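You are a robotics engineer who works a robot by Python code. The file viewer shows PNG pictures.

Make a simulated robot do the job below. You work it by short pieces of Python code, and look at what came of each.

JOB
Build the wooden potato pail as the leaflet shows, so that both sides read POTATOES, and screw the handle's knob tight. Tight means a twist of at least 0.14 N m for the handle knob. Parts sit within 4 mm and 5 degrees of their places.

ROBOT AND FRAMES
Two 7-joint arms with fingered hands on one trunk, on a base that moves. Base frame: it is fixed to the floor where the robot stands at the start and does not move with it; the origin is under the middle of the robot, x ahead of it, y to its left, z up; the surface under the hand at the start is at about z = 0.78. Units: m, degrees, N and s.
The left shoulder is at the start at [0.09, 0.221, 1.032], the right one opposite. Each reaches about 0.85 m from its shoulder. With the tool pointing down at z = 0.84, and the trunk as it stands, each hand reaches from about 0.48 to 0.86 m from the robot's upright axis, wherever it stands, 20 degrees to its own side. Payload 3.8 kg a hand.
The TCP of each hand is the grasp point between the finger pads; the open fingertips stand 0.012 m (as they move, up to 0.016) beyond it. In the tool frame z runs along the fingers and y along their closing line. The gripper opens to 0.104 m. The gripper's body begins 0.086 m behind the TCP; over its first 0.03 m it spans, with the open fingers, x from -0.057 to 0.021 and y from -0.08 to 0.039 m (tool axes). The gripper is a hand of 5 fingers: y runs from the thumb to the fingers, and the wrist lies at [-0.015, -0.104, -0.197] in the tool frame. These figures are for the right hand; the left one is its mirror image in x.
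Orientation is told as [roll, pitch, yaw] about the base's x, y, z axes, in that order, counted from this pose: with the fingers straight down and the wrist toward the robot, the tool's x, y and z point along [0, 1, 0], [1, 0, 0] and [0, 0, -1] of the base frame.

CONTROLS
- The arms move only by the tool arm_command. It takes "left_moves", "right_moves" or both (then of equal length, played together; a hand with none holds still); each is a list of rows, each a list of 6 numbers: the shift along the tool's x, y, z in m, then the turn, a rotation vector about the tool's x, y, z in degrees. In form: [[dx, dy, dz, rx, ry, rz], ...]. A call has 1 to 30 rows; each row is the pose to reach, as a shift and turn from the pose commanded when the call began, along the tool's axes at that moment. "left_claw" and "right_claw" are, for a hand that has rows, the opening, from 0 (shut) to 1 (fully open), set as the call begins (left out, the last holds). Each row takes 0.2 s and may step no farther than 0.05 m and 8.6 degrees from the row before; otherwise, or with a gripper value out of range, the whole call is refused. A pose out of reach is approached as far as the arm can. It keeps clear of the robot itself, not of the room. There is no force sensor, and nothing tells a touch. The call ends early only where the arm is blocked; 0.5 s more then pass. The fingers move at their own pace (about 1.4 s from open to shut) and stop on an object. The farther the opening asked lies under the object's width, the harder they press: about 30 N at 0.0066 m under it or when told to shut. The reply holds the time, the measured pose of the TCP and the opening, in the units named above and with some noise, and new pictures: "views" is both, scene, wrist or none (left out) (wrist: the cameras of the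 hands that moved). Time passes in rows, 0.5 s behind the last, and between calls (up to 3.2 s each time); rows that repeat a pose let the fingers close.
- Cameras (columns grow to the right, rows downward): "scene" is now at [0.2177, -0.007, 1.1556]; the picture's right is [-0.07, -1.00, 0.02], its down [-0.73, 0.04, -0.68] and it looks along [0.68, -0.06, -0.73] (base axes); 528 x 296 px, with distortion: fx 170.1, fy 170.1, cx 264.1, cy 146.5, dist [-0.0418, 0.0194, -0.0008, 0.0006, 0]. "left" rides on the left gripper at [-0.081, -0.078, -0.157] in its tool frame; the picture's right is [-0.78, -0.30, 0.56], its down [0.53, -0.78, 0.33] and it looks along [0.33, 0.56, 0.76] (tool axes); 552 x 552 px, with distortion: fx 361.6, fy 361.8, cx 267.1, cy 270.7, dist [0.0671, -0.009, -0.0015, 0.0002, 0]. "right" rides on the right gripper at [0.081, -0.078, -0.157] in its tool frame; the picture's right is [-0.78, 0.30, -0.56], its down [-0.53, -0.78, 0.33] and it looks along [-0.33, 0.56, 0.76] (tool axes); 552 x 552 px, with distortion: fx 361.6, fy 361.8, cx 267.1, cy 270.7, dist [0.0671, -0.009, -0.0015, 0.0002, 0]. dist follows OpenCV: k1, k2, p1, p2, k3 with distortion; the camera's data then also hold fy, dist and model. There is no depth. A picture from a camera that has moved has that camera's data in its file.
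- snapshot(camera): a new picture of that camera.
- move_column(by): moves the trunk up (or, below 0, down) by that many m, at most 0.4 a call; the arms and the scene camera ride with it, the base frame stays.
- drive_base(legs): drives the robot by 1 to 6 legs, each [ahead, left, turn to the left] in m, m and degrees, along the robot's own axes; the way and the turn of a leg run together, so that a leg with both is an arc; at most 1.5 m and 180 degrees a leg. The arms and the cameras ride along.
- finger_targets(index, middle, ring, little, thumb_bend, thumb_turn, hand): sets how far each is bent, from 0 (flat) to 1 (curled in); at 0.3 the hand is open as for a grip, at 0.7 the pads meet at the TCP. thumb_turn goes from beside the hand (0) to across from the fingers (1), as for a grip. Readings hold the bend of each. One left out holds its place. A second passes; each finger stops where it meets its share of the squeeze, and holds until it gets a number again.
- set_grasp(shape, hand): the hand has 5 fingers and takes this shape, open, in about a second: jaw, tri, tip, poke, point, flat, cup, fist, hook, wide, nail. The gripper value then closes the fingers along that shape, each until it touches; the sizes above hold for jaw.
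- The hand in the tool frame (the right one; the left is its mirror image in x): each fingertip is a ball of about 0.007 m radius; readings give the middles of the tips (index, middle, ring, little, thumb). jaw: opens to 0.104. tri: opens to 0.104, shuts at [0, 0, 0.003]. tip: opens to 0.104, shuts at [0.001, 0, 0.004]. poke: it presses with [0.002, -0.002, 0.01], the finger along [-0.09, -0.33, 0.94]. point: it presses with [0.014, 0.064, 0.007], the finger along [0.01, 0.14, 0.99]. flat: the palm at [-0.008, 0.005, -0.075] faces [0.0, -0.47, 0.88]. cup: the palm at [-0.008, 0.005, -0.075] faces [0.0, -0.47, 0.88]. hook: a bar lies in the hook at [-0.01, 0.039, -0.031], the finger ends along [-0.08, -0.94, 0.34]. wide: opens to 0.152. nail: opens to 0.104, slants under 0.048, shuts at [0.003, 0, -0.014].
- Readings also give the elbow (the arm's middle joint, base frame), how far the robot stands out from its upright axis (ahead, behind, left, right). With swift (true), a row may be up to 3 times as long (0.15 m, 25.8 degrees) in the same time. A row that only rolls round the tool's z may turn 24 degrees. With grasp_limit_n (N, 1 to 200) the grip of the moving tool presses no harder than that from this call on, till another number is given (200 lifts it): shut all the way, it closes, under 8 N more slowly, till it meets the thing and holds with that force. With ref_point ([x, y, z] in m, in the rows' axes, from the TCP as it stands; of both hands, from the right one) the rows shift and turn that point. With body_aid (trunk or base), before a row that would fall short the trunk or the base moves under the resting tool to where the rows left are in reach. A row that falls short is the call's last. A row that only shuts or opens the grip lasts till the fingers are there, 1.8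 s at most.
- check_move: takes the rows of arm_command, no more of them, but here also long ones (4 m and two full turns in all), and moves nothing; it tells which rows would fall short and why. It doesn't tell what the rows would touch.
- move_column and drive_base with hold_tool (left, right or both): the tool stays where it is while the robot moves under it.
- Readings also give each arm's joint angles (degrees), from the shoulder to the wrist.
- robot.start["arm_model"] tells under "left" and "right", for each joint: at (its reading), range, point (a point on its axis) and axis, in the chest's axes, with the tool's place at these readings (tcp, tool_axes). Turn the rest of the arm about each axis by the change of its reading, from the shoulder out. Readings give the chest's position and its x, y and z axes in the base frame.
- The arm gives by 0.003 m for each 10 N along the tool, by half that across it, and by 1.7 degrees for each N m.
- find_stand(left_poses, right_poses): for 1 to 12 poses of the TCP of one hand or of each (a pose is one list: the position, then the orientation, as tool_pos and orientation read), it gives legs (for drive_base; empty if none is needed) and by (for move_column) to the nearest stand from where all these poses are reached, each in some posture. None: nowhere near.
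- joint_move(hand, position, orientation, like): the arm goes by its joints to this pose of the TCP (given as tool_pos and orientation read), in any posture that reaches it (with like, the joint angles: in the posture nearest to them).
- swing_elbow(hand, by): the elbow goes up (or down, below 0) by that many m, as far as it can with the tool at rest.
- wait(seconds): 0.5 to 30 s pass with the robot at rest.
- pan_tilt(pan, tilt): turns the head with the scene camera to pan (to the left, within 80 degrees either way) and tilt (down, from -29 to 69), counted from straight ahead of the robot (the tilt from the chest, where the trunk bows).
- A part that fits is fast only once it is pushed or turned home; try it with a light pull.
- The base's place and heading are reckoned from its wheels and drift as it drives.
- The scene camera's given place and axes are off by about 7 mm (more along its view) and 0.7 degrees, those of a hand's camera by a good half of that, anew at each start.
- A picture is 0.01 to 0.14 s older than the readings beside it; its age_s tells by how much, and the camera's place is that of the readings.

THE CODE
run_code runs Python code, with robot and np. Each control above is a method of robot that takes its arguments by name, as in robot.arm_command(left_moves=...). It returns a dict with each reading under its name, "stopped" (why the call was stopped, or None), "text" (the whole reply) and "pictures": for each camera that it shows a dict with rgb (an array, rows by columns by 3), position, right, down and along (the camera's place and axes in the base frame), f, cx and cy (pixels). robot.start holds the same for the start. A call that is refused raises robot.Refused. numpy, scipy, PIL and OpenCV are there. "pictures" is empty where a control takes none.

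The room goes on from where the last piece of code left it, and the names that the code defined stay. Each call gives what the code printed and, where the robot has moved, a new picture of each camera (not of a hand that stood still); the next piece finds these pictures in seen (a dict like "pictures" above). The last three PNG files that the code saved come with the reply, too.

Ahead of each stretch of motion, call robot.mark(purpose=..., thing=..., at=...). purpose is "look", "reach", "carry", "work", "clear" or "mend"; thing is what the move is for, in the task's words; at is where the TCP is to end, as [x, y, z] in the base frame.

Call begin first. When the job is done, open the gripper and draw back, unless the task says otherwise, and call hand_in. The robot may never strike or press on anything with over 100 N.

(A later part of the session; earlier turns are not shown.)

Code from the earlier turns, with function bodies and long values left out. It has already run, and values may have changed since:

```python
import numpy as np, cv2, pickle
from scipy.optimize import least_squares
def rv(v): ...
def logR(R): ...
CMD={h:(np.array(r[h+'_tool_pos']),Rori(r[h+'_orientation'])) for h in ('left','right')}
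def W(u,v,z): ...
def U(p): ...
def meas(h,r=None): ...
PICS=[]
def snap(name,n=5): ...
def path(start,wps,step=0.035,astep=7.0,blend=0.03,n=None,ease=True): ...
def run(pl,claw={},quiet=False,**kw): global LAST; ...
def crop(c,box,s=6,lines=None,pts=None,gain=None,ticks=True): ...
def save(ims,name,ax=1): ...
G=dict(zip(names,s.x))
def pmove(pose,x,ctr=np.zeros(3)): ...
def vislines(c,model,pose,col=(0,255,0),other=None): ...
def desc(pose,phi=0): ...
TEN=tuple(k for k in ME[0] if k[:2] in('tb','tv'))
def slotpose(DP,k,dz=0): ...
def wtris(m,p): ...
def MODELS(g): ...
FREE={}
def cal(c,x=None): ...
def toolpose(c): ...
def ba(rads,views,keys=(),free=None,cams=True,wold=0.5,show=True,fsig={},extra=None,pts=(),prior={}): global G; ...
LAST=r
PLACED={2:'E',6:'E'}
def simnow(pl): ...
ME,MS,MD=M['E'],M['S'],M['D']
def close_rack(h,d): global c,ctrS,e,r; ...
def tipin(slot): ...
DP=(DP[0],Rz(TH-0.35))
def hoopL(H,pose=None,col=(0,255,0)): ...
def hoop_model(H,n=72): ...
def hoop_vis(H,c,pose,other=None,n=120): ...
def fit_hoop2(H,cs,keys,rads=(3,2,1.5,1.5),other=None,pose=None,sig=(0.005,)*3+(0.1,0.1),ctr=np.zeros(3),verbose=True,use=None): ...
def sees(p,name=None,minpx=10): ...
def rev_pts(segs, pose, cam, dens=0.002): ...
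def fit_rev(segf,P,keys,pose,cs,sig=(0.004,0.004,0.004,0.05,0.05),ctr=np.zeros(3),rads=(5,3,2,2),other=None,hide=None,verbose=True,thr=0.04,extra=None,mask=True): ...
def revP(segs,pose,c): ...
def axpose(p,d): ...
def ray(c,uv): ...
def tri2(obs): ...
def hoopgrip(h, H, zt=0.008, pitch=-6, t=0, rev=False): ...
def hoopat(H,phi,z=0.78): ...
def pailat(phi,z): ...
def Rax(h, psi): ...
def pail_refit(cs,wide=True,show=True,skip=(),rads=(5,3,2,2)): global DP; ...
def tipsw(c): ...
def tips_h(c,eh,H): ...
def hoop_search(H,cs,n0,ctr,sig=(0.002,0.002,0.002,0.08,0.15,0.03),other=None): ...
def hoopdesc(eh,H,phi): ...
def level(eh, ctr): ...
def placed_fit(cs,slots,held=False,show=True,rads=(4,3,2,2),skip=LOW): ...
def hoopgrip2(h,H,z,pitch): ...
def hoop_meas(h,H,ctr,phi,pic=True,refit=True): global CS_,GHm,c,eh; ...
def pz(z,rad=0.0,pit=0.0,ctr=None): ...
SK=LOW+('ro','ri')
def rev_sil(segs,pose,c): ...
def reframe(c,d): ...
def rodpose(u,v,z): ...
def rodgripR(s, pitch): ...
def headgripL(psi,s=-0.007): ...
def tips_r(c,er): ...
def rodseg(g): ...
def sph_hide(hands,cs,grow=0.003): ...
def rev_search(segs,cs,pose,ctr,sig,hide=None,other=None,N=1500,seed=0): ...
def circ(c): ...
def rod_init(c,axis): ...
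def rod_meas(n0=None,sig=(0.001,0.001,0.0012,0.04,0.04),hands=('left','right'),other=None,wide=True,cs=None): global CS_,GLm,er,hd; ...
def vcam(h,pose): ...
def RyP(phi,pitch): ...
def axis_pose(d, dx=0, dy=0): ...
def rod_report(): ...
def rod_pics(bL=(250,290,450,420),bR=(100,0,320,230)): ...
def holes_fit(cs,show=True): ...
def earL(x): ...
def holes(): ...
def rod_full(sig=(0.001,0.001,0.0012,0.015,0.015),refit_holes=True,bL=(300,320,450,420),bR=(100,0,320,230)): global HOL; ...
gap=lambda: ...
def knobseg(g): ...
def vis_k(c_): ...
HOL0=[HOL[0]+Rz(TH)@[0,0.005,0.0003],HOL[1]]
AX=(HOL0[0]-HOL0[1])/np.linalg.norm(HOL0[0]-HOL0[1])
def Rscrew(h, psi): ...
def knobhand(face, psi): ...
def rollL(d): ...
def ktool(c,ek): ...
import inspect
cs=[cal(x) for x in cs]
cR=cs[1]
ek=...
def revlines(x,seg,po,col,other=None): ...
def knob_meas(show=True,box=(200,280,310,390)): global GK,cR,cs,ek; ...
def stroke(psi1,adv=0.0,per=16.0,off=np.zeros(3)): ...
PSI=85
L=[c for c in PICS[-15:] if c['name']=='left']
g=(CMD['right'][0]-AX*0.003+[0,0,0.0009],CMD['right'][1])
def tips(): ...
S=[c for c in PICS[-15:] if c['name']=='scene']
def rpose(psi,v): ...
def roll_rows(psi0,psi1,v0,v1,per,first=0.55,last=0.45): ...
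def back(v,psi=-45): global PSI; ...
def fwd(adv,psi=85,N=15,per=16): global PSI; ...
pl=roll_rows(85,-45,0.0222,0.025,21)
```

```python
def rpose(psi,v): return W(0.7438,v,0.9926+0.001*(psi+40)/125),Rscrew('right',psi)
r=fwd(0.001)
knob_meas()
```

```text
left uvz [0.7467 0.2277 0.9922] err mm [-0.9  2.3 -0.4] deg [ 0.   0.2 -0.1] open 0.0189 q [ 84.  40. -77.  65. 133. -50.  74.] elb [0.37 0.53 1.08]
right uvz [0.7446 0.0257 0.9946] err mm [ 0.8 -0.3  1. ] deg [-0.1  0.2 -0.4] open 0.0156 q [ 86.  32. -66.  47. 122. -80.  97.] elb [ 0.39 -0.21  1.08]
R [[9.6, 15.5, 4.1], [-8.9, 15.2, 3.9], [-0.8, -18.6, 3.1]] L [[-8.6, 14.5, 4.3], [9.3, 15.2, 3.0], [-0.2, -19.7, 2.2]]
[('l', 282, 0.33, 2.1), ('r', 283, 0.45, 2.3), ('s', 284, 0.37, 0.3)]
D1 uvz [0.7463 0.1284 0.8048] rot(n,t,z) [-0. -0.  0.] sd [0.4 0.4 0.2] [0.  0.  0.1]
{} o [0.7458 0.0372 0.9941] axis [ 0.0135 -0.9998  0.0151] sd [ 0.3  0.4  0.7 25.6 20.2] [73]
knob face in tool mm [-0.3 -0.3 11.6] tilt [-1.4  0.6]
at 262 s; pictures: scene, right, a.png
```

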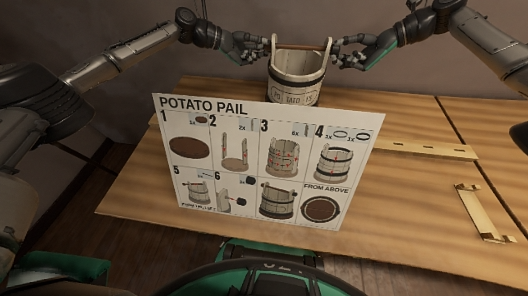

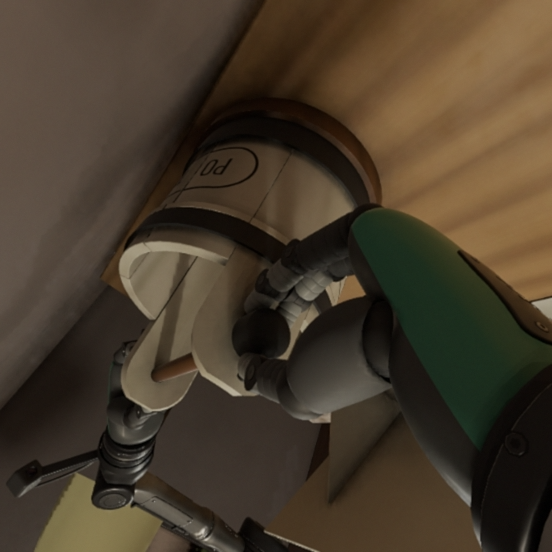

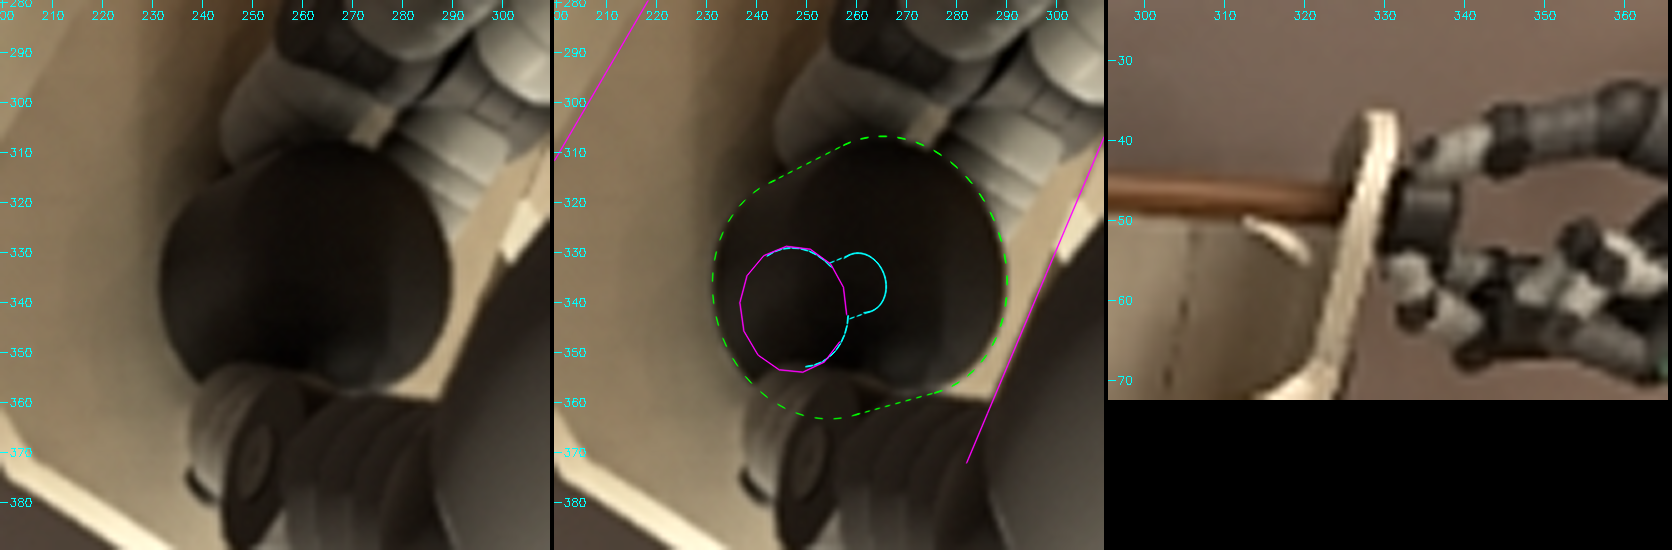

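```python
LOG=[]
def prog():
    knob_meas(show=False);p,R=toolpose(cR);z=(R.T@(ek[0]-p))[2]
    Lv=U(np.array(LAST['left_tool_pos']))[1];Rv=U(np.array(LAST['right_tool_pos']))[1]
    LOG.append((Lv-Rv-z,Lv-U(ek[0])[1],U(ek[0])[1]-U(DP[0])[1]));print('length',np.round(np.array(LOG)*1e3,1).tolist())
r=back(0.0255,-50);prog()
r=fwd(0.0005,86)
```

```text
left uvz [0.7456 0.2276 0.9937] err mm [-2.   2.2  1.1] deg [0.  0.1 0.1] open 0.0189 q [ 85.  41. -77.  66. 132. -50.  74.] elb [0.36 0.53 1.08]
right uvz [0.7452 0.0259 0.9933] err mm [1.4 0.4 0.8] deg [ 0.2 -0.2 -0.1] open 0.037 q [ 56.  14. -10.  39. 138. -73. -59.] elb [ 0.37 -0.14  0.96]
[('l', 285, 0.29, 0.7), ('r', 286, 0.44, 0.9), ('s', 287, 0.44, 0.2)]
D1 uvz [0.7462 0.1288 0.8048] rot(n,t,z) [-0.  -0.  -0.1] sd [0.4 0.4 0.2] [0.  0.  0.1]
{} o [0.7451 0.0358 0.9933] axis [-0.0252 -0.9996  0.0096] sd [ 0.3  0.4  0.6 23.7 18.8] [74]
knob face in tool mm [-0.7  0.1 11. ] tilt [-1.4  0.1]
length [[190.7, 191.7, -93.0]]
left uvz [0.7454 0.2274 0.9938] err mm [-2.2  2.   1.2] deg [ 0.1  0.2 -0.1] open 0.0191 q [ 85.  40. -77.  66. 132. -50.  74.] elb [0.37 0.53 1.08]
right uvz [0.7435 0.0265 0.9944] err mm [-0.3  0.5  0.8] deg [-0.  -0.1 -0. ] open 0.0176 q [ 87.  32. -67.  46. 123. -80.  97.] elb [ 0.39 -0.21  1.08]
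R [[8.7, 17.9, 4.2], [-9.7, 15.9, 4.4], [0.2, -16.8, 2.6]] L [[-6.9, 15.8, 4.2], [9.8, 14.5, 3.2], [0.9, -19.3, 3.4]]
at 269 s; pictures: scene
```

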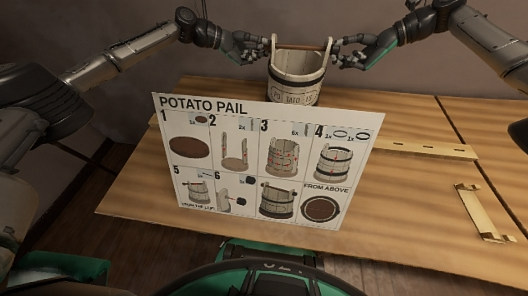

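```python
r=back(0.0255,-50);prog();tips()
S=[c for c in PICS if c['name']=='scene' and c['id'] in (272,281,287,cs[2]['id'])]
save([np.vstack([crop(s,(255,32,360,60),14) for s in S])],'b.png')
Rr=[c for c in PICS if c['name']=='right' and c['id'] in (280,286,cs[1]['id'])]
save([crop(c,(190,280,310,390),4.5) for c in Rr],'a.png')
```

```text
left uvz [0.7458 0.2277 0.9938] err mm [-1.9  2.3  1.2] deg [ 0.1  0.  -0. ] open 0.0191 q [ 85.  41. -77.  66. 132. -50.  74.] elb [0.37 0.53 1.08]
right uvz [0.7445 0.0267 0.994 ] err mm [0.7 1.2 1.5] deg [ 0.2 -0.2 -0.5] open 0.0388 q [ 56.  14. -10.  40. 138. -72. -59.] elb [ 0.37 -0.14  0.95]
[('l', 288, 0.29, 0.5), ('r', 289, 0.46, 0.4), ('s', 290, 0.43, 0.1)]
D1 uvz [0.746  0.1291 0.8048] rot(n,t,z) [-0.  -0.  -0.1] sd [0.4 0.4 0.2] [0.  0.  0.1]
{} o [0.7452 0.0369 0.9933] axis [-0.031  -0.9994  0.0121] sd [ 0.3  0.4  0.6 23.6 18.7] [72]
knob face in tool mm [-0.2 -0.  11.6] tilt [-1.5  0.1]
length [[190.7, 191.7, -93.0], [189.4, 190.8, -92.2]]
R [[7.8, 26.0, 4.1], [-7.8, 25.2, 4.4], [-0.3, -27.5, 3.7]] L [[-6.9, 15.8, 4.2], [9.8, 14.5, 3.2], [0.9, -19.3, 3.4]]
at 272 s; pictures: scene, right, b.png, a.png
```

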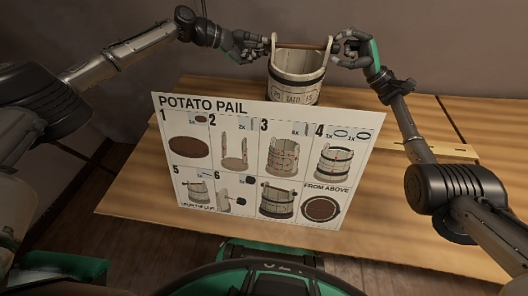

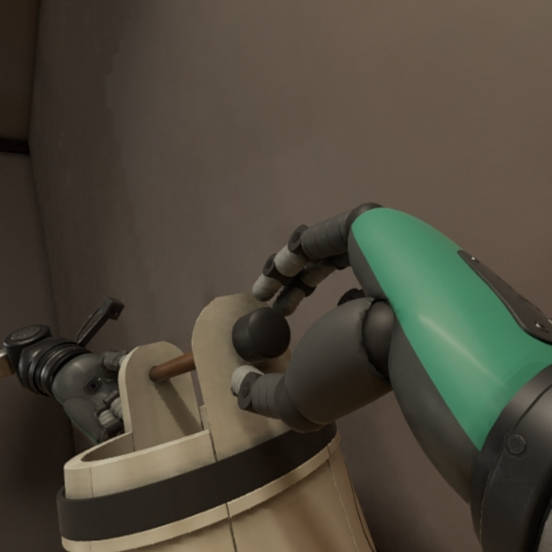

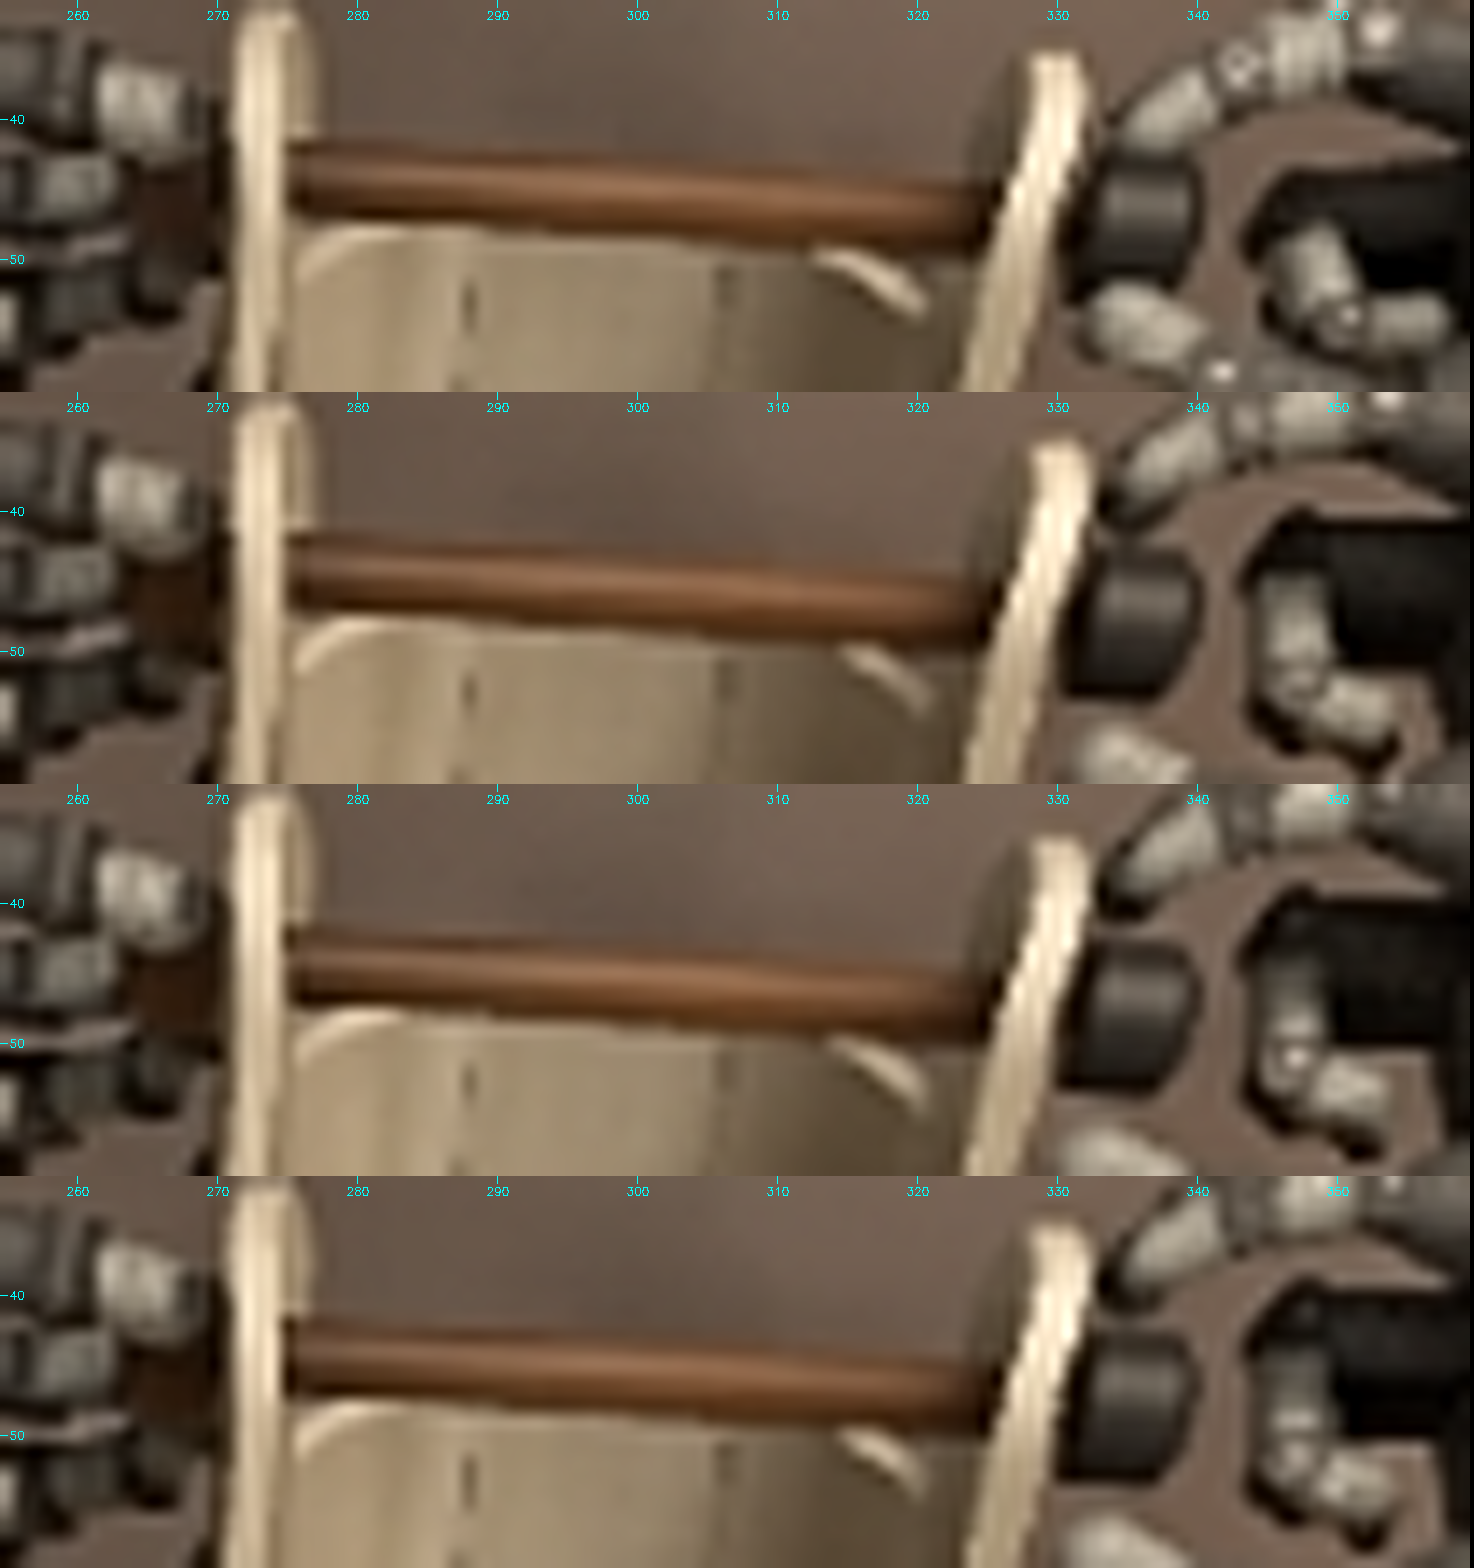

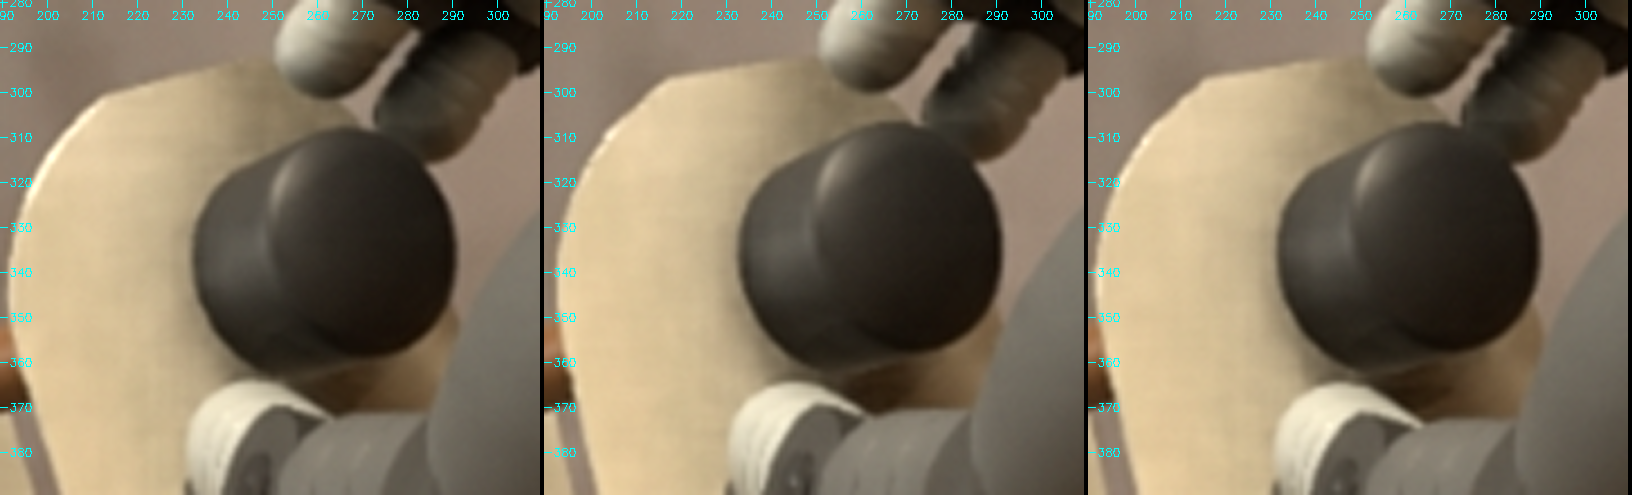

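```python
from scipy.ndimage import map_coordinates, gaussian_filter
def tmatch(a,b,box,mask=None):
    x0,y0,x1,y1=box;A=gaussian_filter(a['rgb'].astype(float),(0.7,0.7,0));B=gaussian_filter(b['rgb'].astype(float),(0.7,0.7,0))
    yy,xx=np.mgrid[y0:y1,x0:x1];T=A[y0:y1,x0:x1].reshape(-1)
    def f(p): return np.stack([map_coordinates(B[:,:,k],[yy+p[1],xx+p[0]],order=3) for k in range(3)],-1).reshape(-1)*p[2]+p[3]-T
    return least_squares(f,[0,0,1,0],loss='soft_l1',f_scale=4).x[:2]
S=[c for c in PICS if c['name']=='scene' and c['id']>=272]
ref=[c for c in S if c['id']==281][0]
BX={'knob':(335,44,342,52),'head':(260,43,270,52),'lfing':(260,35,268,43),'earL':(269,30,279,41),'earR':(326,33,333,39),'pail':(275,85,315,100)}
for c in S: print(c['id'],{k:tmatch(ref,c,b).round(2).tolist() for k,b in BX.items()})
```

```text
272 {'knob': [0.24, -0.31], 'head': [0.28, -0.1], 'lfing': [0.02, -0.08], 'earL': [0.07, 0.02], 'earR': [-0.25, 0.16], 'pail': [-0.01, 0.03]}
275 {'knob': [-0.34, 0.39], 'head': [-0.1, 0.03], 'lfing': [-0.06, -0.18], 'earL': [0.03, 0.19], 'earR': [-0.28, 0.39], 'pail': [-0.08, 0.11]}
278 {'knob': [0.01, 0.28], 'head': [0.08, 0.19], 'lfing': [0.1, 0.24], 'earL': [0.45, 0.15], 'earR': [-0.02, 0.42], 'pail': [0.04, 0.2]}
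281 {'knob': [0.0, 0.0], 'head': [0.0, 0.0], 'lfing': [0.0, 0.0], 'earL': [0.0, 0.0], 'earR': [0.0, 0.0], 'pail': [0.0, 0.0]}
284 {'knob': [-0.66, 0.85], 'head': [0.02, 0.91], 'lfing': [-0.1, 1.0], 'earL': [-0.07, 0.97], 'earR': [-0.36, 1.21], 'pail': [-0.06, 0.65]}
287 {'knob': [-0.14, 0.1], 'head': [0.17, 0.17], 'lfing': [-0.0, 0.15], 'earL': [-0.07, -0.07], 'earR': [0.0, 0.22], 'pail': [-0.03, -0.0]}
290 {'knob': [-0.32, -0.08], 'head': [0.0, 0.09], 'lfing': [-0.08, 0.1], 'earL': [-0.18, -0.14], 'earR': [-0.02, 0.0], 'pail': [0.03, -0.05]}
at 272 s; pictures: none, as the robot has not moved
```

```python
def twist():
    return [round(float(np.degrees(U(logR(meas(h,LAST)[1]@CMD[h][1].T)))[1]),2) for h in ('left','right')]
def scn():
    c=snap('scene',10);print(c['id'],{k:tmatch(ref,c,b).round(2).tolist() for k,b in BX.items()})
for i in range(2):
    r=fwd(0.0004,86);tw=twist();print('twist',tw)
    if r['stopped'] or tw[0]-tw[1]>0.6: break
    r=back(0.0255,-50);print('twist',twist());prog();scn()
```

```text
left uvz [0.7457 0.2276 0.9938] err mm [-1.9  2.2  1.2] deg [ 0.1  0.2 -0.1] open 0.0191 q [ 85.  41. -77.  66. 132. -50.  74.] elb [0.37 0.53 1.08]
right uvz [0.7444 0.0251 0.9939] err mm [ 0.6 -0.8  0.3] deg [-0.1  0.1 -0.2] open 0.0196 q [ 87.  32. -68.  47. 124. -80.  98.] elb [ 0.39 -0.21  1.09]
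R [[9.7, 15.1, 4.3], [-7.0, 13.4, 3.6], [0.0, -18.9, 2.0]] L [[-6.9, 15.8, 4.2], [9.8, 14.5, 3.2], [0.9, -19.3, 3.4]]
twist [0.23, 0.1]
left uvz [0.7456 0.2276 0.9938] err mm [-2.   2.2  1.2] deg [ 0.1  0.1 -0. ] open 0.0191 q [ 85.  41. -77.  66. 132. -50.  74.] elb [0.37 0.53 1.08]
right uvz [0.7431 0.0262 0.9917] err mm [-0.7  0.7 -0.8] deg [-0.1  0.  -0.1] open 0.0377 q [ 56.  14. -11.  39. 138. -72. -59.] elb [ 0.36 -0.14  0.96]
twist [0.13, 0.0]
[('l', 291, 0.26, 0.6), ('r', 292, 0.45, 0.6), ('s', 293, 0.43, 0.2)]
D1 uvz [0.7459 0.1293 0.8048] rot(n,t,z) [-0.  -0.   0.1] sd [0.4 0.4 0.2] [0.  0.  0.1]
{} o [0.7445 0.0361 0.9934] axis [-0.0263 -0.9996  0.0095] sd [ 0.3  0.4  0.6 23.6 18.7] [68]
knob face in tool mm [-0.3  1.2 11.8] tilt [-1.4  0.4]
length [[190.7, 191.7, -93.0], [189.4, 190.8, -92.2], [189.7, 191.4, -93.2]]
294 {'knob': [-0.58, 0.21], 'head': [-0.03, 0.47], 'lfing': [-0.06, 0.59], 'earL': [-0.2, 0.21], 'earR': [-0.24, 0.44], 'pail': [-0.03, 0.14]}
left uvz [0.7459 0.2278 0.9937] err mm [-1.8  2.4  1.1] deg [ 0.1  0.3 -0. ] open 0.0191 q [ 85.  41. -77.  66. 132. -50.  74.] elb [0.36 0.53 1.08]
right uvz [0.7458 0.0259 0.9946] err mm [ 2. -0.  1.] deg [-0.1  0.2 -0.6] open 0.0172 q [ 87.  32. -69.  46. 124. -80.  98.] elb [ 0.39 -0.21  1.09]
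R [[9.0, 15.6, 4.3], [-9.6, 13.2, 5.4], [0.0, -19.6, 2.9]] L [[-6.9, 15.8, 4.2], [9.8, 14.5, 3.2], [0.9, -19.3, 3.4]]
twist [0.33, 0.21]
left uvz [0.7456 0.2277 0.9934] err mm [-2.1  2.3  0.8] deg [ 0.1  0.1 -0.1] open 0.0191 q [ 85.  41. -77.  66. 132. -50.  74.] elb [0.36 0.53 1.08]
right uvz [0.7438 0.0235 0.9925] err mm [-0. -2. -0.] deg [-0.  -0.3 -0.2] open 0.0358 q [ 56.  14. -11.  40. 138. -72. -59.] elb [ 0.36 -0.14  0.96]
twist [0.13, -0.3]
[('l', 295, 0.23, 0.5), ('r', 296, 0.44, 0.5), ('s', 297, 0.46, 0.2)]
D1 uvz [0.7461 0.1292 0.8048] rot(n,t,z) [-0.  -0.   0.2] sd [0.4 0.4 0.2] [0.  0.  0.1]
{} o [0.7454 0.038  0.9933] axis [-0.0296 -0.9995  0.012 ] sd [ 0.3  0.4  0.6 23.9 18.8] [72]
knob face in tool mm [-1.   0.9 12.5] tilt [-1.5  0.4]
length [[190.7, 191.7, -93.0], [189.4, 190.8, -92.2], [189.7, 191.4, -93.2], [191.6, 189.7, -91.2]]
298 {'knob': [-0.78, 0.01], 'head': [0.06, 0.22], 'lfing': [-0.07, 0.46], 'earL': [-0.15, 0.01], 'earR': [-0.07, 0.28], 'pail': [-0.01, 0.06]}
at 286 s; pictures: scene
```

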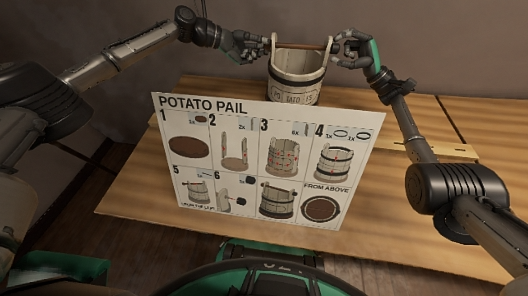

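```python
for i in range(3):
    r=fwd(0.0004,86);tw=twist();print('twist',tw)
    if r['stopped'] or tw[0]-tw[1]>0.6 or tw[0]>0.55: break
    r=back(0.026,-50);print('twist',twist());scn()
```

```text
left uvz [0.7454 0.2274 0.9938] err mm [-2.2  2.   1.2] deg [ 0.1  0.1 -0.1] open 0.019 q [ 85.  41. -77.  66. 133. -50.  74.] elb [0.37 0.53 1.08]
right uvz [0.7435 0.024  0.9929] err mm [-0.3 -1.9 -0.7] deg [-0.   0.3 -0.1] open 0.0172 q [ 87.  32. -68.  46. 123. -80.  98.] elb [ 0.39 -0.21  1.08]
R [[8.5, 15.9, 5.5], [-8.3, 16.1, 3.8], [0.0, -19.2, 2.9]] L [[-6.9, 15.8, 4.2], [8.7, 15.2, 3.6], [-0.2, -19.7, 3.4]]
twist [0.13, 0.3]
left uvz [0.7456 0.2276 0.9936] err mm [-2.   2.2  1. ] deg [ 0.1  0.1 -0.1] open 0.0191 q [ 85.  41. -77.  66. 132. -50.  74.] elb [0.36 0.53 1.08]
right uvz [0.7447 0.0271 0.9935] err mm [0.9 1.1 1. ] deg [ 0.  -0.2 -0.3] open 0.0375 q [ 56.  14. -12.  40. 140. -72. -59.] elb [ 0.36 -0.14  0.96]
twist [0.13, -0.2]
299 {'knob': [-0.96, 0.19], 'head': [0.02, 0.1], 'lfing': [-0.06, 0.12], 'earL': [-0.14, 0.09], 'earR': [-0.15, 0.42], 'pail': [-0.01, 0.12]}
left uvz [0.7456 0.2266 0.9923] err mm [-2.   1.2 -0.3] deg [ 0.1  0.1 -0.1] open 0.0191 q [ 85.  40. -77.  66. 132. -50.  74.] elb [0.37 0.53 1.08]
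right uvz [0.7443 0.0271 0.9946] err mm [0.5 0.7 1. ] deg [ 0.1  0.1 -0.3] open 0.0193 q [ 87.  32. -69.  46. 124. -80.  97.] elb [ 0.39 -0.21  1.09]
R [[8.7, 17.0, 3.4], [-10.4, 16.3, 2.8], [-0.5, -17.2, 3.0]] L [[-6.9, 15.8, 4.2], [8.7, 15.2, 3.6], [-0.2, -19.7, 3.4]]
twist [0.13, 0.1]
left uvz [0.7457 0.2268 0.9931] err mm [-2.   1.4  0.5] deg [ 0.1  0.1 -0.2] open 0.0191 q [ 85.  41. -77.  66. 132. -50.  74.] elb [0.36 0.53 1.08]
right uvz [0.7444 0.0273 0.9937] err mm [0.6 1.3 1.2] deg [ 0.3 -0.1 -0.5] open 0.0385 q [ 56.  14. -13.  40. 141. -71. -59.] elb [ 0.36 -0.14  0.96]
twist [0.13, -0.1]
300 {'knob': [-1.06, 0.09], 'head': [0.05, 0.05], 'lfing': [-0.03, 0.07], 'earL': [-0.12, -0.08], 'earR': [-0.15, 0.24], 'pail': [-0.01, 0.05]}
left uvz [0.7462 0.2262 0.9945] err mm [-1.4  0.8  1.9] deg [ 0.1  0.3 -0. ] open 0.0184 q [ 85.  41. -77.  66. 132. -50.  74.] elb [0.36 0.53 1.08]
right uvz [0.7432 0.0259 0.9936] err mm [-0.6 -0.5 -0. ] deg [-0.   0.1  0.1] open 0.0199 q [ 88.  32. -70.  46. 125. -80.  97.] elb [ 0.39 -0.21  1.09]
R [[9.1, 16.2, 4.3], [-9.4, 15.7, 4.6], [-0.1, -17.9, 2.8]] L [[-9.2, 15.4, 4.4], [8.7, 15.2, 3.6], [-0.2, -19.7, 3.4]]
twist [0.33, 0.1]
left uvz [0.7462 0.2267 0.9944] err mm [-1.5  1.3  1.8] deg [ 0.1  0.1 -0.1] open 0.019 q [ 85.  41. -77.  66. 132. -50.  74.] elb [0.36 0.53 1.08]
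right uvz [0.7426 0.026  0.994 ] err mm [-1.2  0.   1.5] deg [ 0.2 -0.1  0. ] open 0.038 q [ 56.  15. -14.  40. 141. -72. -59.] elb [ 0.36 -0.14  0.96]
twist [0.13, -0.1]
301 {'knob': [-1.19, 0.12], 'head': [0.18, -0.01], 'lfing': [0.02, 0.14], 'earL': [-0.08, -0.04], 'earR': [-0.14, 0.24], 'pail': [-0.01, 0.06]}
at 305 s; pictures: scene
```

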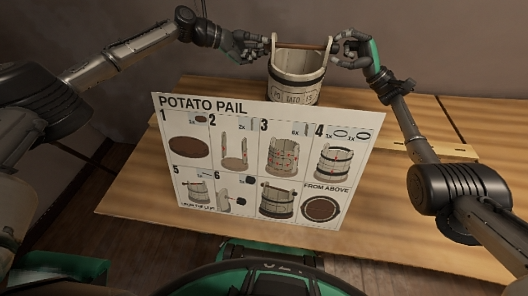

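```python
for i in range(3):
    r=fwd(0.0004,86);tw=twist();print('twist',tw)
    if r['stopped'] or tw[0]-tw[1]>0.45 or tw[0]>0.45: break
    r=back(0.0265,-50);print('twist',twist());scn()
```

```text
left uvz [0.7479 0.2273 0.9929] err mm [0.3 1.9 0.3] deg [ 0.   0.1 -0.1] open 0.0 q [ 85.  41. -77.  66. 133. -50.  74.] elb [0.36 0.53 1.07]
right uvz [0.7429 0.0262 0.9943] err mm [-0.9 -0.2  0.7] deg [0.1 0.2 0.1] open 0.0206 q [ 88.  33. -72.  46. 126. -80.  97.] elb [ 0.39 -0.21  1.09]
R [[9.1, 14.8, 4.3], [-9.1, 15.9, 2.6], [2.4, -17.7, 2.8]] L [[-8.9, 7.7, 5.1], [9.4, 10.1, 3.8], [-2.0, -4.4, 1.6]]
twist [0.14, 0.2]
left uvz [0.7462 0.227  0.9926] err mm [-1.4  1.6  0. ] deg [ 0.   0.1 -0.1] open 0.0 q [ 85.  41. -77.  66. 133. -50.  74.] elb [0.37 0.53 1.08]
right uvz [0.7446 0.0269 0.992 ] err mm [ 0.8  0.4 -0.5] deg [-0.  -0.2  0.1] open 0.0386 q [ 57.  14. -13.  39. 140. -72. -59.] elb [ 0.36 -0.14  0.96]
twist [0.14, -0.2]
302 {'knob': [-1.47, 0.04], 'head': [0.88, -2.4], 'lfing': [1.01, -0.77], 'earL': [-0.85, 2.52], 'earR': [-0.38, 0.54], 'pail': [0.76, 1.53]}
left uvz [0.7464 0.2273 0.9924] err mm [-1.2  1.9 -0.2] deg [ 0.   0.1 -0.1] open 0.0 q [ 85.  41. -77.  66. 132. -50.  74.] elb [0.37 0.53 1.07]
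right uvz [0.7443 0.0271 0.9949] err mm [0.5 0.2 1.3] deg [-0.2  0.1 -0. ] open 0.0198 q [ 88.  32. -70.  46. 125. -80.  97.] elb [ 0.39 -0.21  1.09]
R [[10.3, 15.5, 3.6], [-9.5, 14.9, 3.7], [0.0, -19.2, 1.8]] L [[-8.2, 2.2, 3.9], [8.0, 2.4, 2.8], [-2.4, 6.9, -1.0]]
twist [0.14, 0.11]
left uvz [0.7462 0.2271 0.9925] err mm [-1.4  1.7 -0.1] deg [ 0.   0.1 -0.1] open 0.0 q [ 85.  40. -77.  66. 133. -50.  73.] elb [0.37 0.53 1.08]
right uvz [0.7452 0.0261 0.992 ] err mm [ 1.4 -0.4 -0.5] deg [ 0.  -0.1 -0.1] open 0.0385 q [ 57.  14. -13.  38. 140. -72. -60.] elb [ 0.36 -0.14  0.96]
twist [0.14, -0.1]
303 {'knob': [-2.35, 0.71], 'head': [-0.3, -0.7], 'lfing': [2.19, -3.45], 'earL': [-0.94, -0.05], 'earR': [-0.72, 1.0], 'pail': [0.51, 1.56]}
left uvz [0.7465 0.2275 0.9925] err mm [-1.1  2.1 -0.1] deg [ 0.   0.1 -0.1] open 0.0 q [ 85.  41. -77.  66. 133. -50.  74.] elb [0.36 0.53 1.08]
right uvz [0.7431 0.0263 0.9952] err mm [-0.7 -0.6  1.6] deg [0.2 0.3 0.1] open 0.0192 q [ 85.  32. -64.  46. 120. -82.  98.] elb [ 0.39 -0.21  1.08]
R [[8.7, 14.9, 3.7], [-9.3, 15.9, 3.1], [-0.3, -17.8, 4.1]] L [[-9.0, 1.9, 4.0], [8.5, 2.6, 3.1], [-1.9, 6.4, -0.1]]
twist [0.14, 0.3]
left uvz [0.7461 0.2271 0.9927] err mm [-1.5  1.7  0.1] deg [ 0.   0.1 -0.1] open 0.0 q [ 85.  41. -77.  66. 133. -50.  74.] elb [0.36 0.53 1.08]
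right uvz [0.7435 0.0266 0.9954] err mm [-0.3  0.1  2.9] deg [-0.  -0.1 -0.2] open 0.0376 q [ 56.  13. -10.  40. 136. -72. -58.] elb [ 0.36 -0.14  0.96]
twist [0.14, -0.1]
304 {'knob': [-1.75, 0.38], 'head': [-1.35, -1.58], 'lfing': [2.15, 1.93], 'earL': [0.03, -1.83], 'earR': [-0.43, 0.46], 'pail': [0.62, 0.85]}
at 331 s; pictures: scene, left
```

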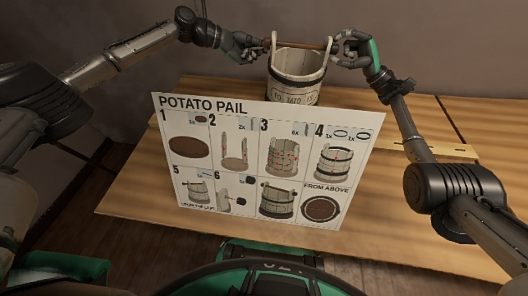

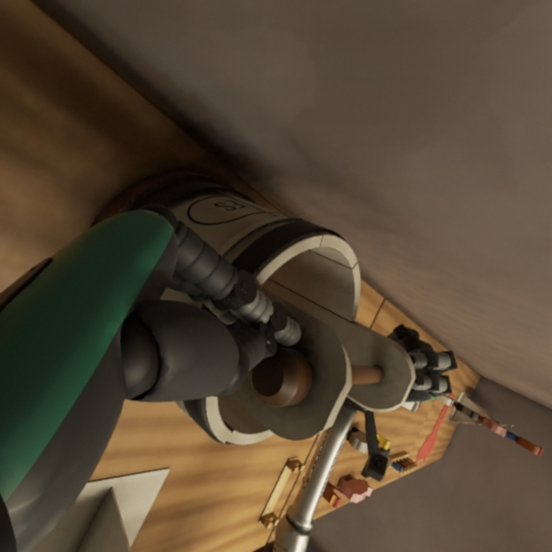

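```python
cs=[snap(n,8) for n in ('left','right','scene')]
save([crop(cs[0],(80,140,480,500),2.1),crop(cs[1],(30,230,400,552),2.1)],'a.png')
save([crop(cs[2],(230,15,380,115),10)],'b.png')
print(LAST['text'])
```

```text
t: 331.0
left_tool_pos: [0.7642, 0.1559, 0.9927]
left_orientation: [-93.4, 55.0, -9.2]
left_opening: 0.0
left_shape: tri
left_bend: [0.7, 0.72, 1.0, 1.0, 0.7, 1.0]
left_fingertips: [[-0.01, 0.001, 0.0041], [0.0085, 0.0026, 0.0031], [0.0254, -0.0035, -0.0655], [0.0373, -0.0047, -0.069], [-0.0008, 0.006, -0.0016]]
left_joint angles: [84.8, 40.6, -76.9, 65.7, 132.6, -50.2, 73.6]
left_elbow: [0.412, 0.4908, 1.0762]
right_tool_pos: [0.7427, -0.0435, 0.9954]
right_orientation: [89.9, -50.1, -5.7]
right_opening: 0.0376
right_shape: tri
right_bend: [0.55, 0.56, 0.95, 0.96, 0.55, 1.0]
right_fingertips: [[0.009, 0.026, 0.004], [-0.009, 0.0266, 0.0046], [-0.0248, -0.0069, -0.0551], [-0.0356, -0.0083, -0.0623], [-0.0004, -0.026, 0.0027]]
right_joint angles: [56.0, 13.2, -9.5, 39.6, 136.5, -72.4, -58.2]
right_elbow: [0.3486, -0.1714, 0.9566]
right joints allow a turn about the tool's z of: [150.0, -10.0]
trunk travel left (down, up): [-0.21, 0.247]
robot x, y, heading: [0.0905, 0.1321, -5.1]
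stands out: [0.727, 0.389, 0.459, 0.375]
chest position: [0.1062, 0.1302, 1.1363]
chest axes: [[0.9835, -0.0855, -0.1596], [0.0866, 0.9962, 0.0], [0.159, -0.0138, 0.9872]]
head pan, tilt: [8.0, 47.9]
at 331 s; pictures: a.png, b.png
```

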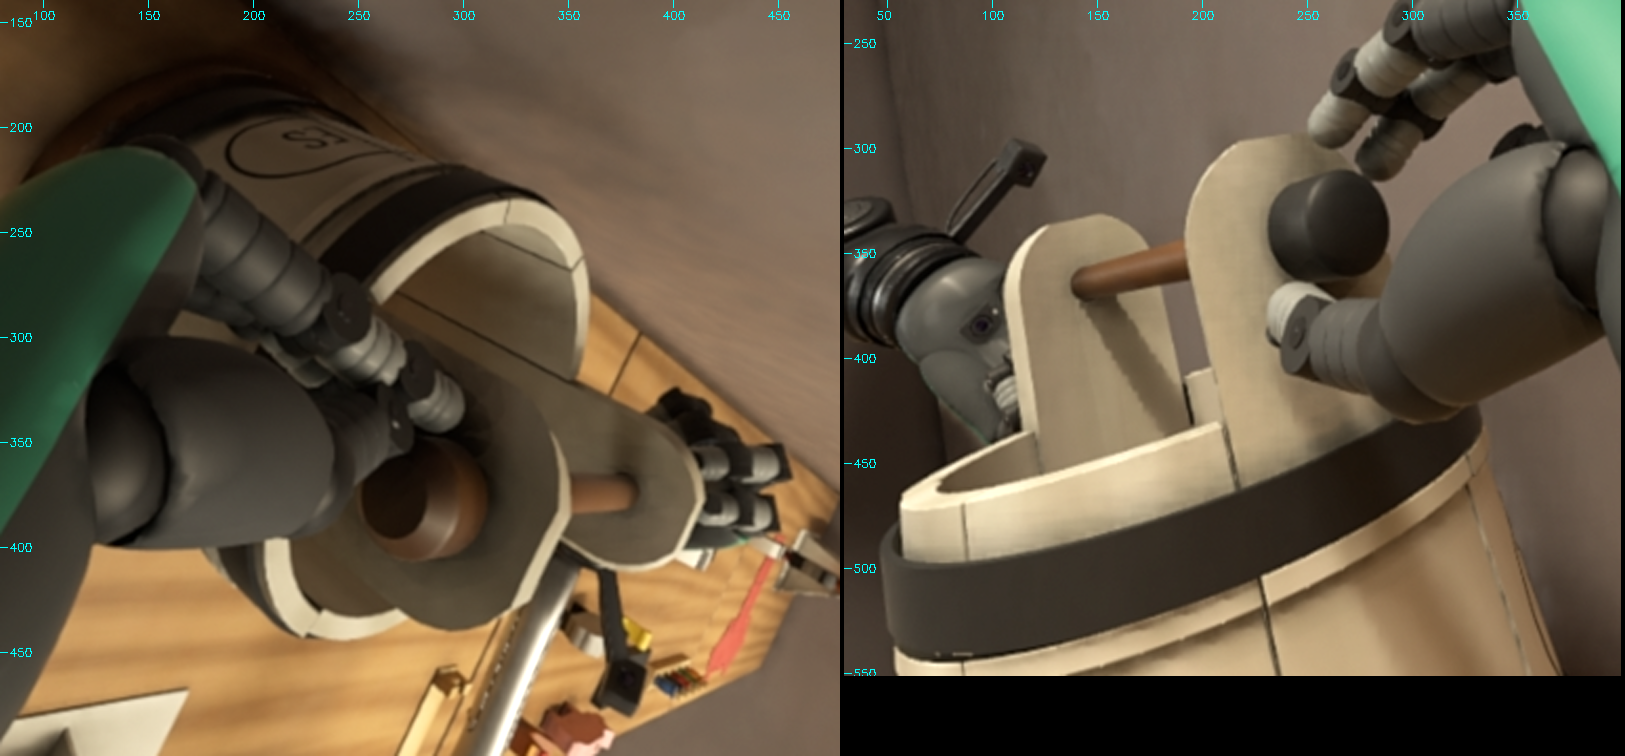

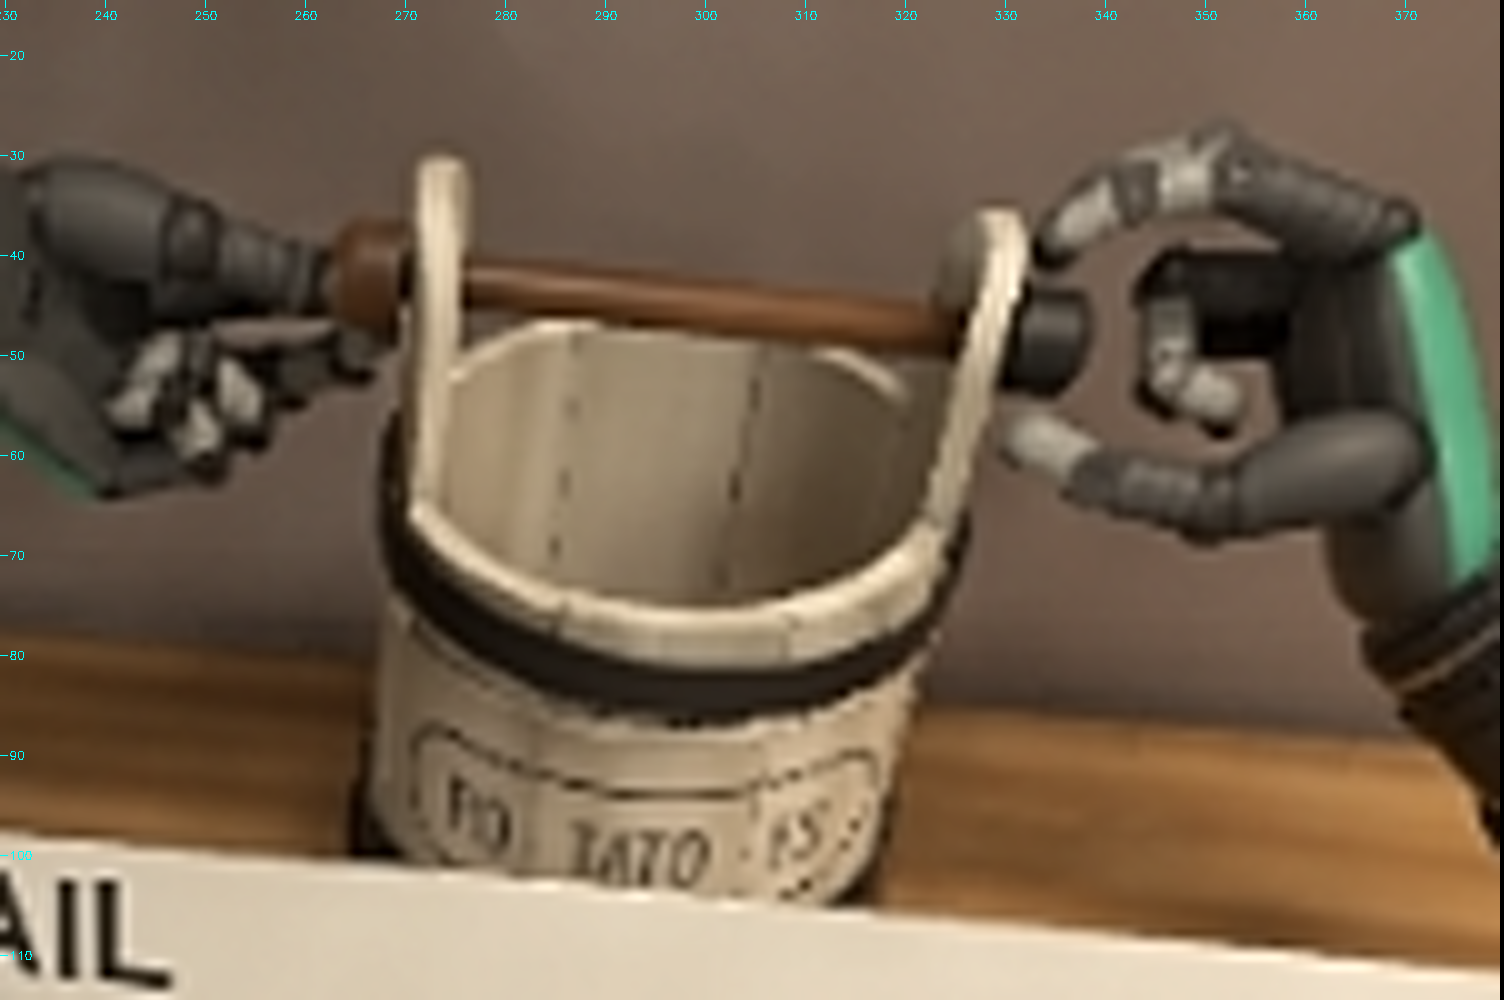

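```python
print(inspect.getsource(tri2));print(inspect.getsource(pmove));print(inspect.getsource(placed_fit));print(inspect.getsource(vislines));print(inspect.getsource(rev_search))
print(tri2(cs[0],(284,376),cs[2],(266.5,42.3)))
print(tri2(cs[1],(260,336),cs[2],(334.5,48.5)))
```

```text
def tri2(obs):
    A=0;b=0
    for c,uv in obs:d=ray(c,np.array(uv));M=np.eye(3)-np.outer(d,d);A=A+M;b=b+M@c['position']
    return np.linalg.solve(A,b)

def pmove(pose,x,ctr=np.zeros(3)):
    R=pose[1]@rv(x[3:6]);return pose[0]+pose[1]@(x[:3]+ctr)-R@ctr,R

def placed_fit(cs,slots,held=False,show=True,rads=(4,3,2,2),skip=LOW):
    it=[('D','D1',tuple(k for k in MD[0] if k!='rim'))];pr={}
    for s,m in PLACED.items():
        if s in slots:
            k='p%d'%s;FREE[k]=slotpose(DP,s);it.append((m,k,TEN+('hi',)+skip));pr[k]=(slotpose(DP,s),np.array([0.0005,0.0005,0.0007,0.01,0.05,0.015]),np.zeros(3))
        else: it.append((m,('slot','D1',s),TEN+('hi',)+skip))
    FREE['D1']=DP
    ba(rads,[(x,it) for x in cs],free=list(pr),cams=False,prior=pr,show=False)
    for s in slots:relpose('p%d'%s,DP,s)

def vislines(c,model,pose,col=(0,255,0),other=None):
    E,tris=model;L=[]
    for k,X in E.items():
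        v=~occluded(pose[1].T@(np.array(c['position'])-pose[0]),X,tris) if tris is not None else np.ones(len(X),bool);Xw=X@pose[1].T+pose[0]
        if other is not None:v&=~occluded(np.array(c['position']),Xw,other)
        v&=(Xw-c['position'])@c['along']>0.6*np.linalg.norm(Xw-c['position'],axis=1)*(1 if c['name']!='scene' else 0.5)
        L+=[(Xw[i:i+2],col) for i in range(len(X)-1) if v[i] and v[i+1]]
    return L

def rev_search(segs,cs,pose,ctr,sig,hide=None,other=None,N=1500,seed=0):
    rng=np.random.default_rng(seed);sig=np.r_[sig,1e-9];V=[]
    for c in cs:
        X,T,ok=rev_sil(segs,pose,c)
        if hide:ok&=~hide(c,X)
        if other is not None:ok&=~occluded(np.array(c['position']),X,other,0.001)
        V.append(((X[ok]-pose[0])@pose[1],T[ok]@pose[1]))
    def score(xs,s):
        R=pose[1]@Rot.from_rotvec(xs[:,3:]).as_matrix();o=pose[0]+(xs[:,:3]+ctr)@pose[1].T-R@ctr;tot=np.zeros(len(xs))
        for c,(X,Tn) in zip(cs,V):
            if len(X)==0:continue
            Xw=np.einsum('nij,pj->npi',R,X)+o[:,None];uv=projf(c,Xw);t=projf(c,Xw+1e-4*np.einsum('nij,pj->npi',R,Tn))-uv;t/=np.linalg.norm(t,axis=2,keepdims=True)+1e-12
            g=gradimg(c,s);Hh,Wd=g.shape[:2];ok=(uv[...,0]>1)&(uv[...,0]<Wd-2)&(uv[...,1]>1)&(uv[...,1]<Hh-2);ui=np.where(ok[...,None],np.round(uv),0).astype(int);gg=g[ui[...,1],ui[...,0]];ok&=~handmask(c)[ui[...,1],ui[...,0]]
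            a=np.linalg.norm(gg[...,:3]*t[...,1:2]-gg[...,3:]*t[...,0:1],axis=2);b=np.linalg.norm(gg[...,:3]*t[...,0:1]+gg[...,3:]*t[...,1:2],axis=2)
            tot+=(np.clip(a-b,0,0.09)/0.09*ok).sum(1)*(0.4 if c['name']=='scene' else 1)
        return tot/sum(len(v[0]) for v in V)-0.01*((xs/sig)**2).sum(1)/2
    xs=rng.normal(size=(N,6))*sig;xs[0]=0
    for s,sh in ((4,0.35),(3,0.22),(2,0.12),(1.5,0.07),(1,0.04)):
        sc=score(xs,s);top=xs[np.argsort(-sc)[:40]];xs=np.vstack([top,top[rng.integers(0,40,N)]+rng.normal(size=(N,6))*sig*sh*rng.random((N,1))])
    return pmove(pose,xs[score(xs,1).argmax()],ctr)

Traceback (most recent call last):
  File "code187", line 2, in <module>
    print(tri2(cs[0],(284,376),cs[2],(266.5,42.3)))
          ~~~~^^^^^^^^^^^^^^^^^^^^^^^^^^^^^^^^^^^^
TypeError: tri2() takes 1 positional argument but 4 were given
at 331 s; pictures: none, as the robot has not moved
```

```python
ph=tri2([(cs[0],(284,376)),(cs[2],(266.5,42.3))]);pk=tri2([(cs[1],(260,336)),(cs[2],(334.5,48.5))]);print(U(ph),U(pk))
DP_old=DP
def pail_items(skip=SK): return [('D','D1',tuple(k for k in MD[0] if k!='rim')+skip)]+[(m,('slot','D1',s),TEN+('hi',)+skip) for s,m in PLACED.items()]
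def pail_lines(x,D):
    M=MODELS(G);wt={s:wtris(M[m],slotpose(D,s)) for s,m in PLACED.items()};L=[]
    for s,m in PLACED.items():
        L+=vislines(x,M[m],slotpose(D,s),(0,255,0),other=np.vstack([wt[j] for j in wt if j!=s]))
    L+=vislines(x,({'rim':MD[0]['rim']},None),D,(255,0,255),other=np.vstack(list(wt.values())))
    return L
def pail_free(cs,D0,rads=(8,5,3,2,2),sg=(0.01,0.01,0.005,0.04,0.04,0.08)):
    FREE['D1']=D0
    ba(rads,[(x,pail_items()) for x in cs],free=['D1'],cams=False,show=True,prior={'D1':(D0,np.array(sg),np.zeros(3))})
    return FREE['D1']
# initial guess from the two ends of the handle
a=(ph-pk)/np.linalg.norm(ph-pk);Ra=rv(np.cross(AX,a));hr=HOL0[1]
hr_new=pk+a*0.0175
D0=(hr_new+Ra@(DP[0]-hr),Ra@DP[1]);print(desc(D0))
for x in cs: x['raw']['pp']=np.zeros(6)
cs=[cal(x) for x in cs]
save([crop(cs[0],(80,140,480,500),2.1,pail_lines(cs[0],D0)),crop(cs[1],(30,230,400,552),2.1,pail_lines(cs[1],D0))],'a.png')
save([crop(cs[2],(230,15,380,115),8,pail_lines(cs[2],D0))],'b.png')
```

```text
[0.7339 0.2236 1.0063] [0.7437 0.0288 0.9936]
uvz [0.7396 0.1396 0.8111] rot(n,t,z) [ 3.7 -0.1  3.2]
at 331 s; pictures: a.png, b.png
```

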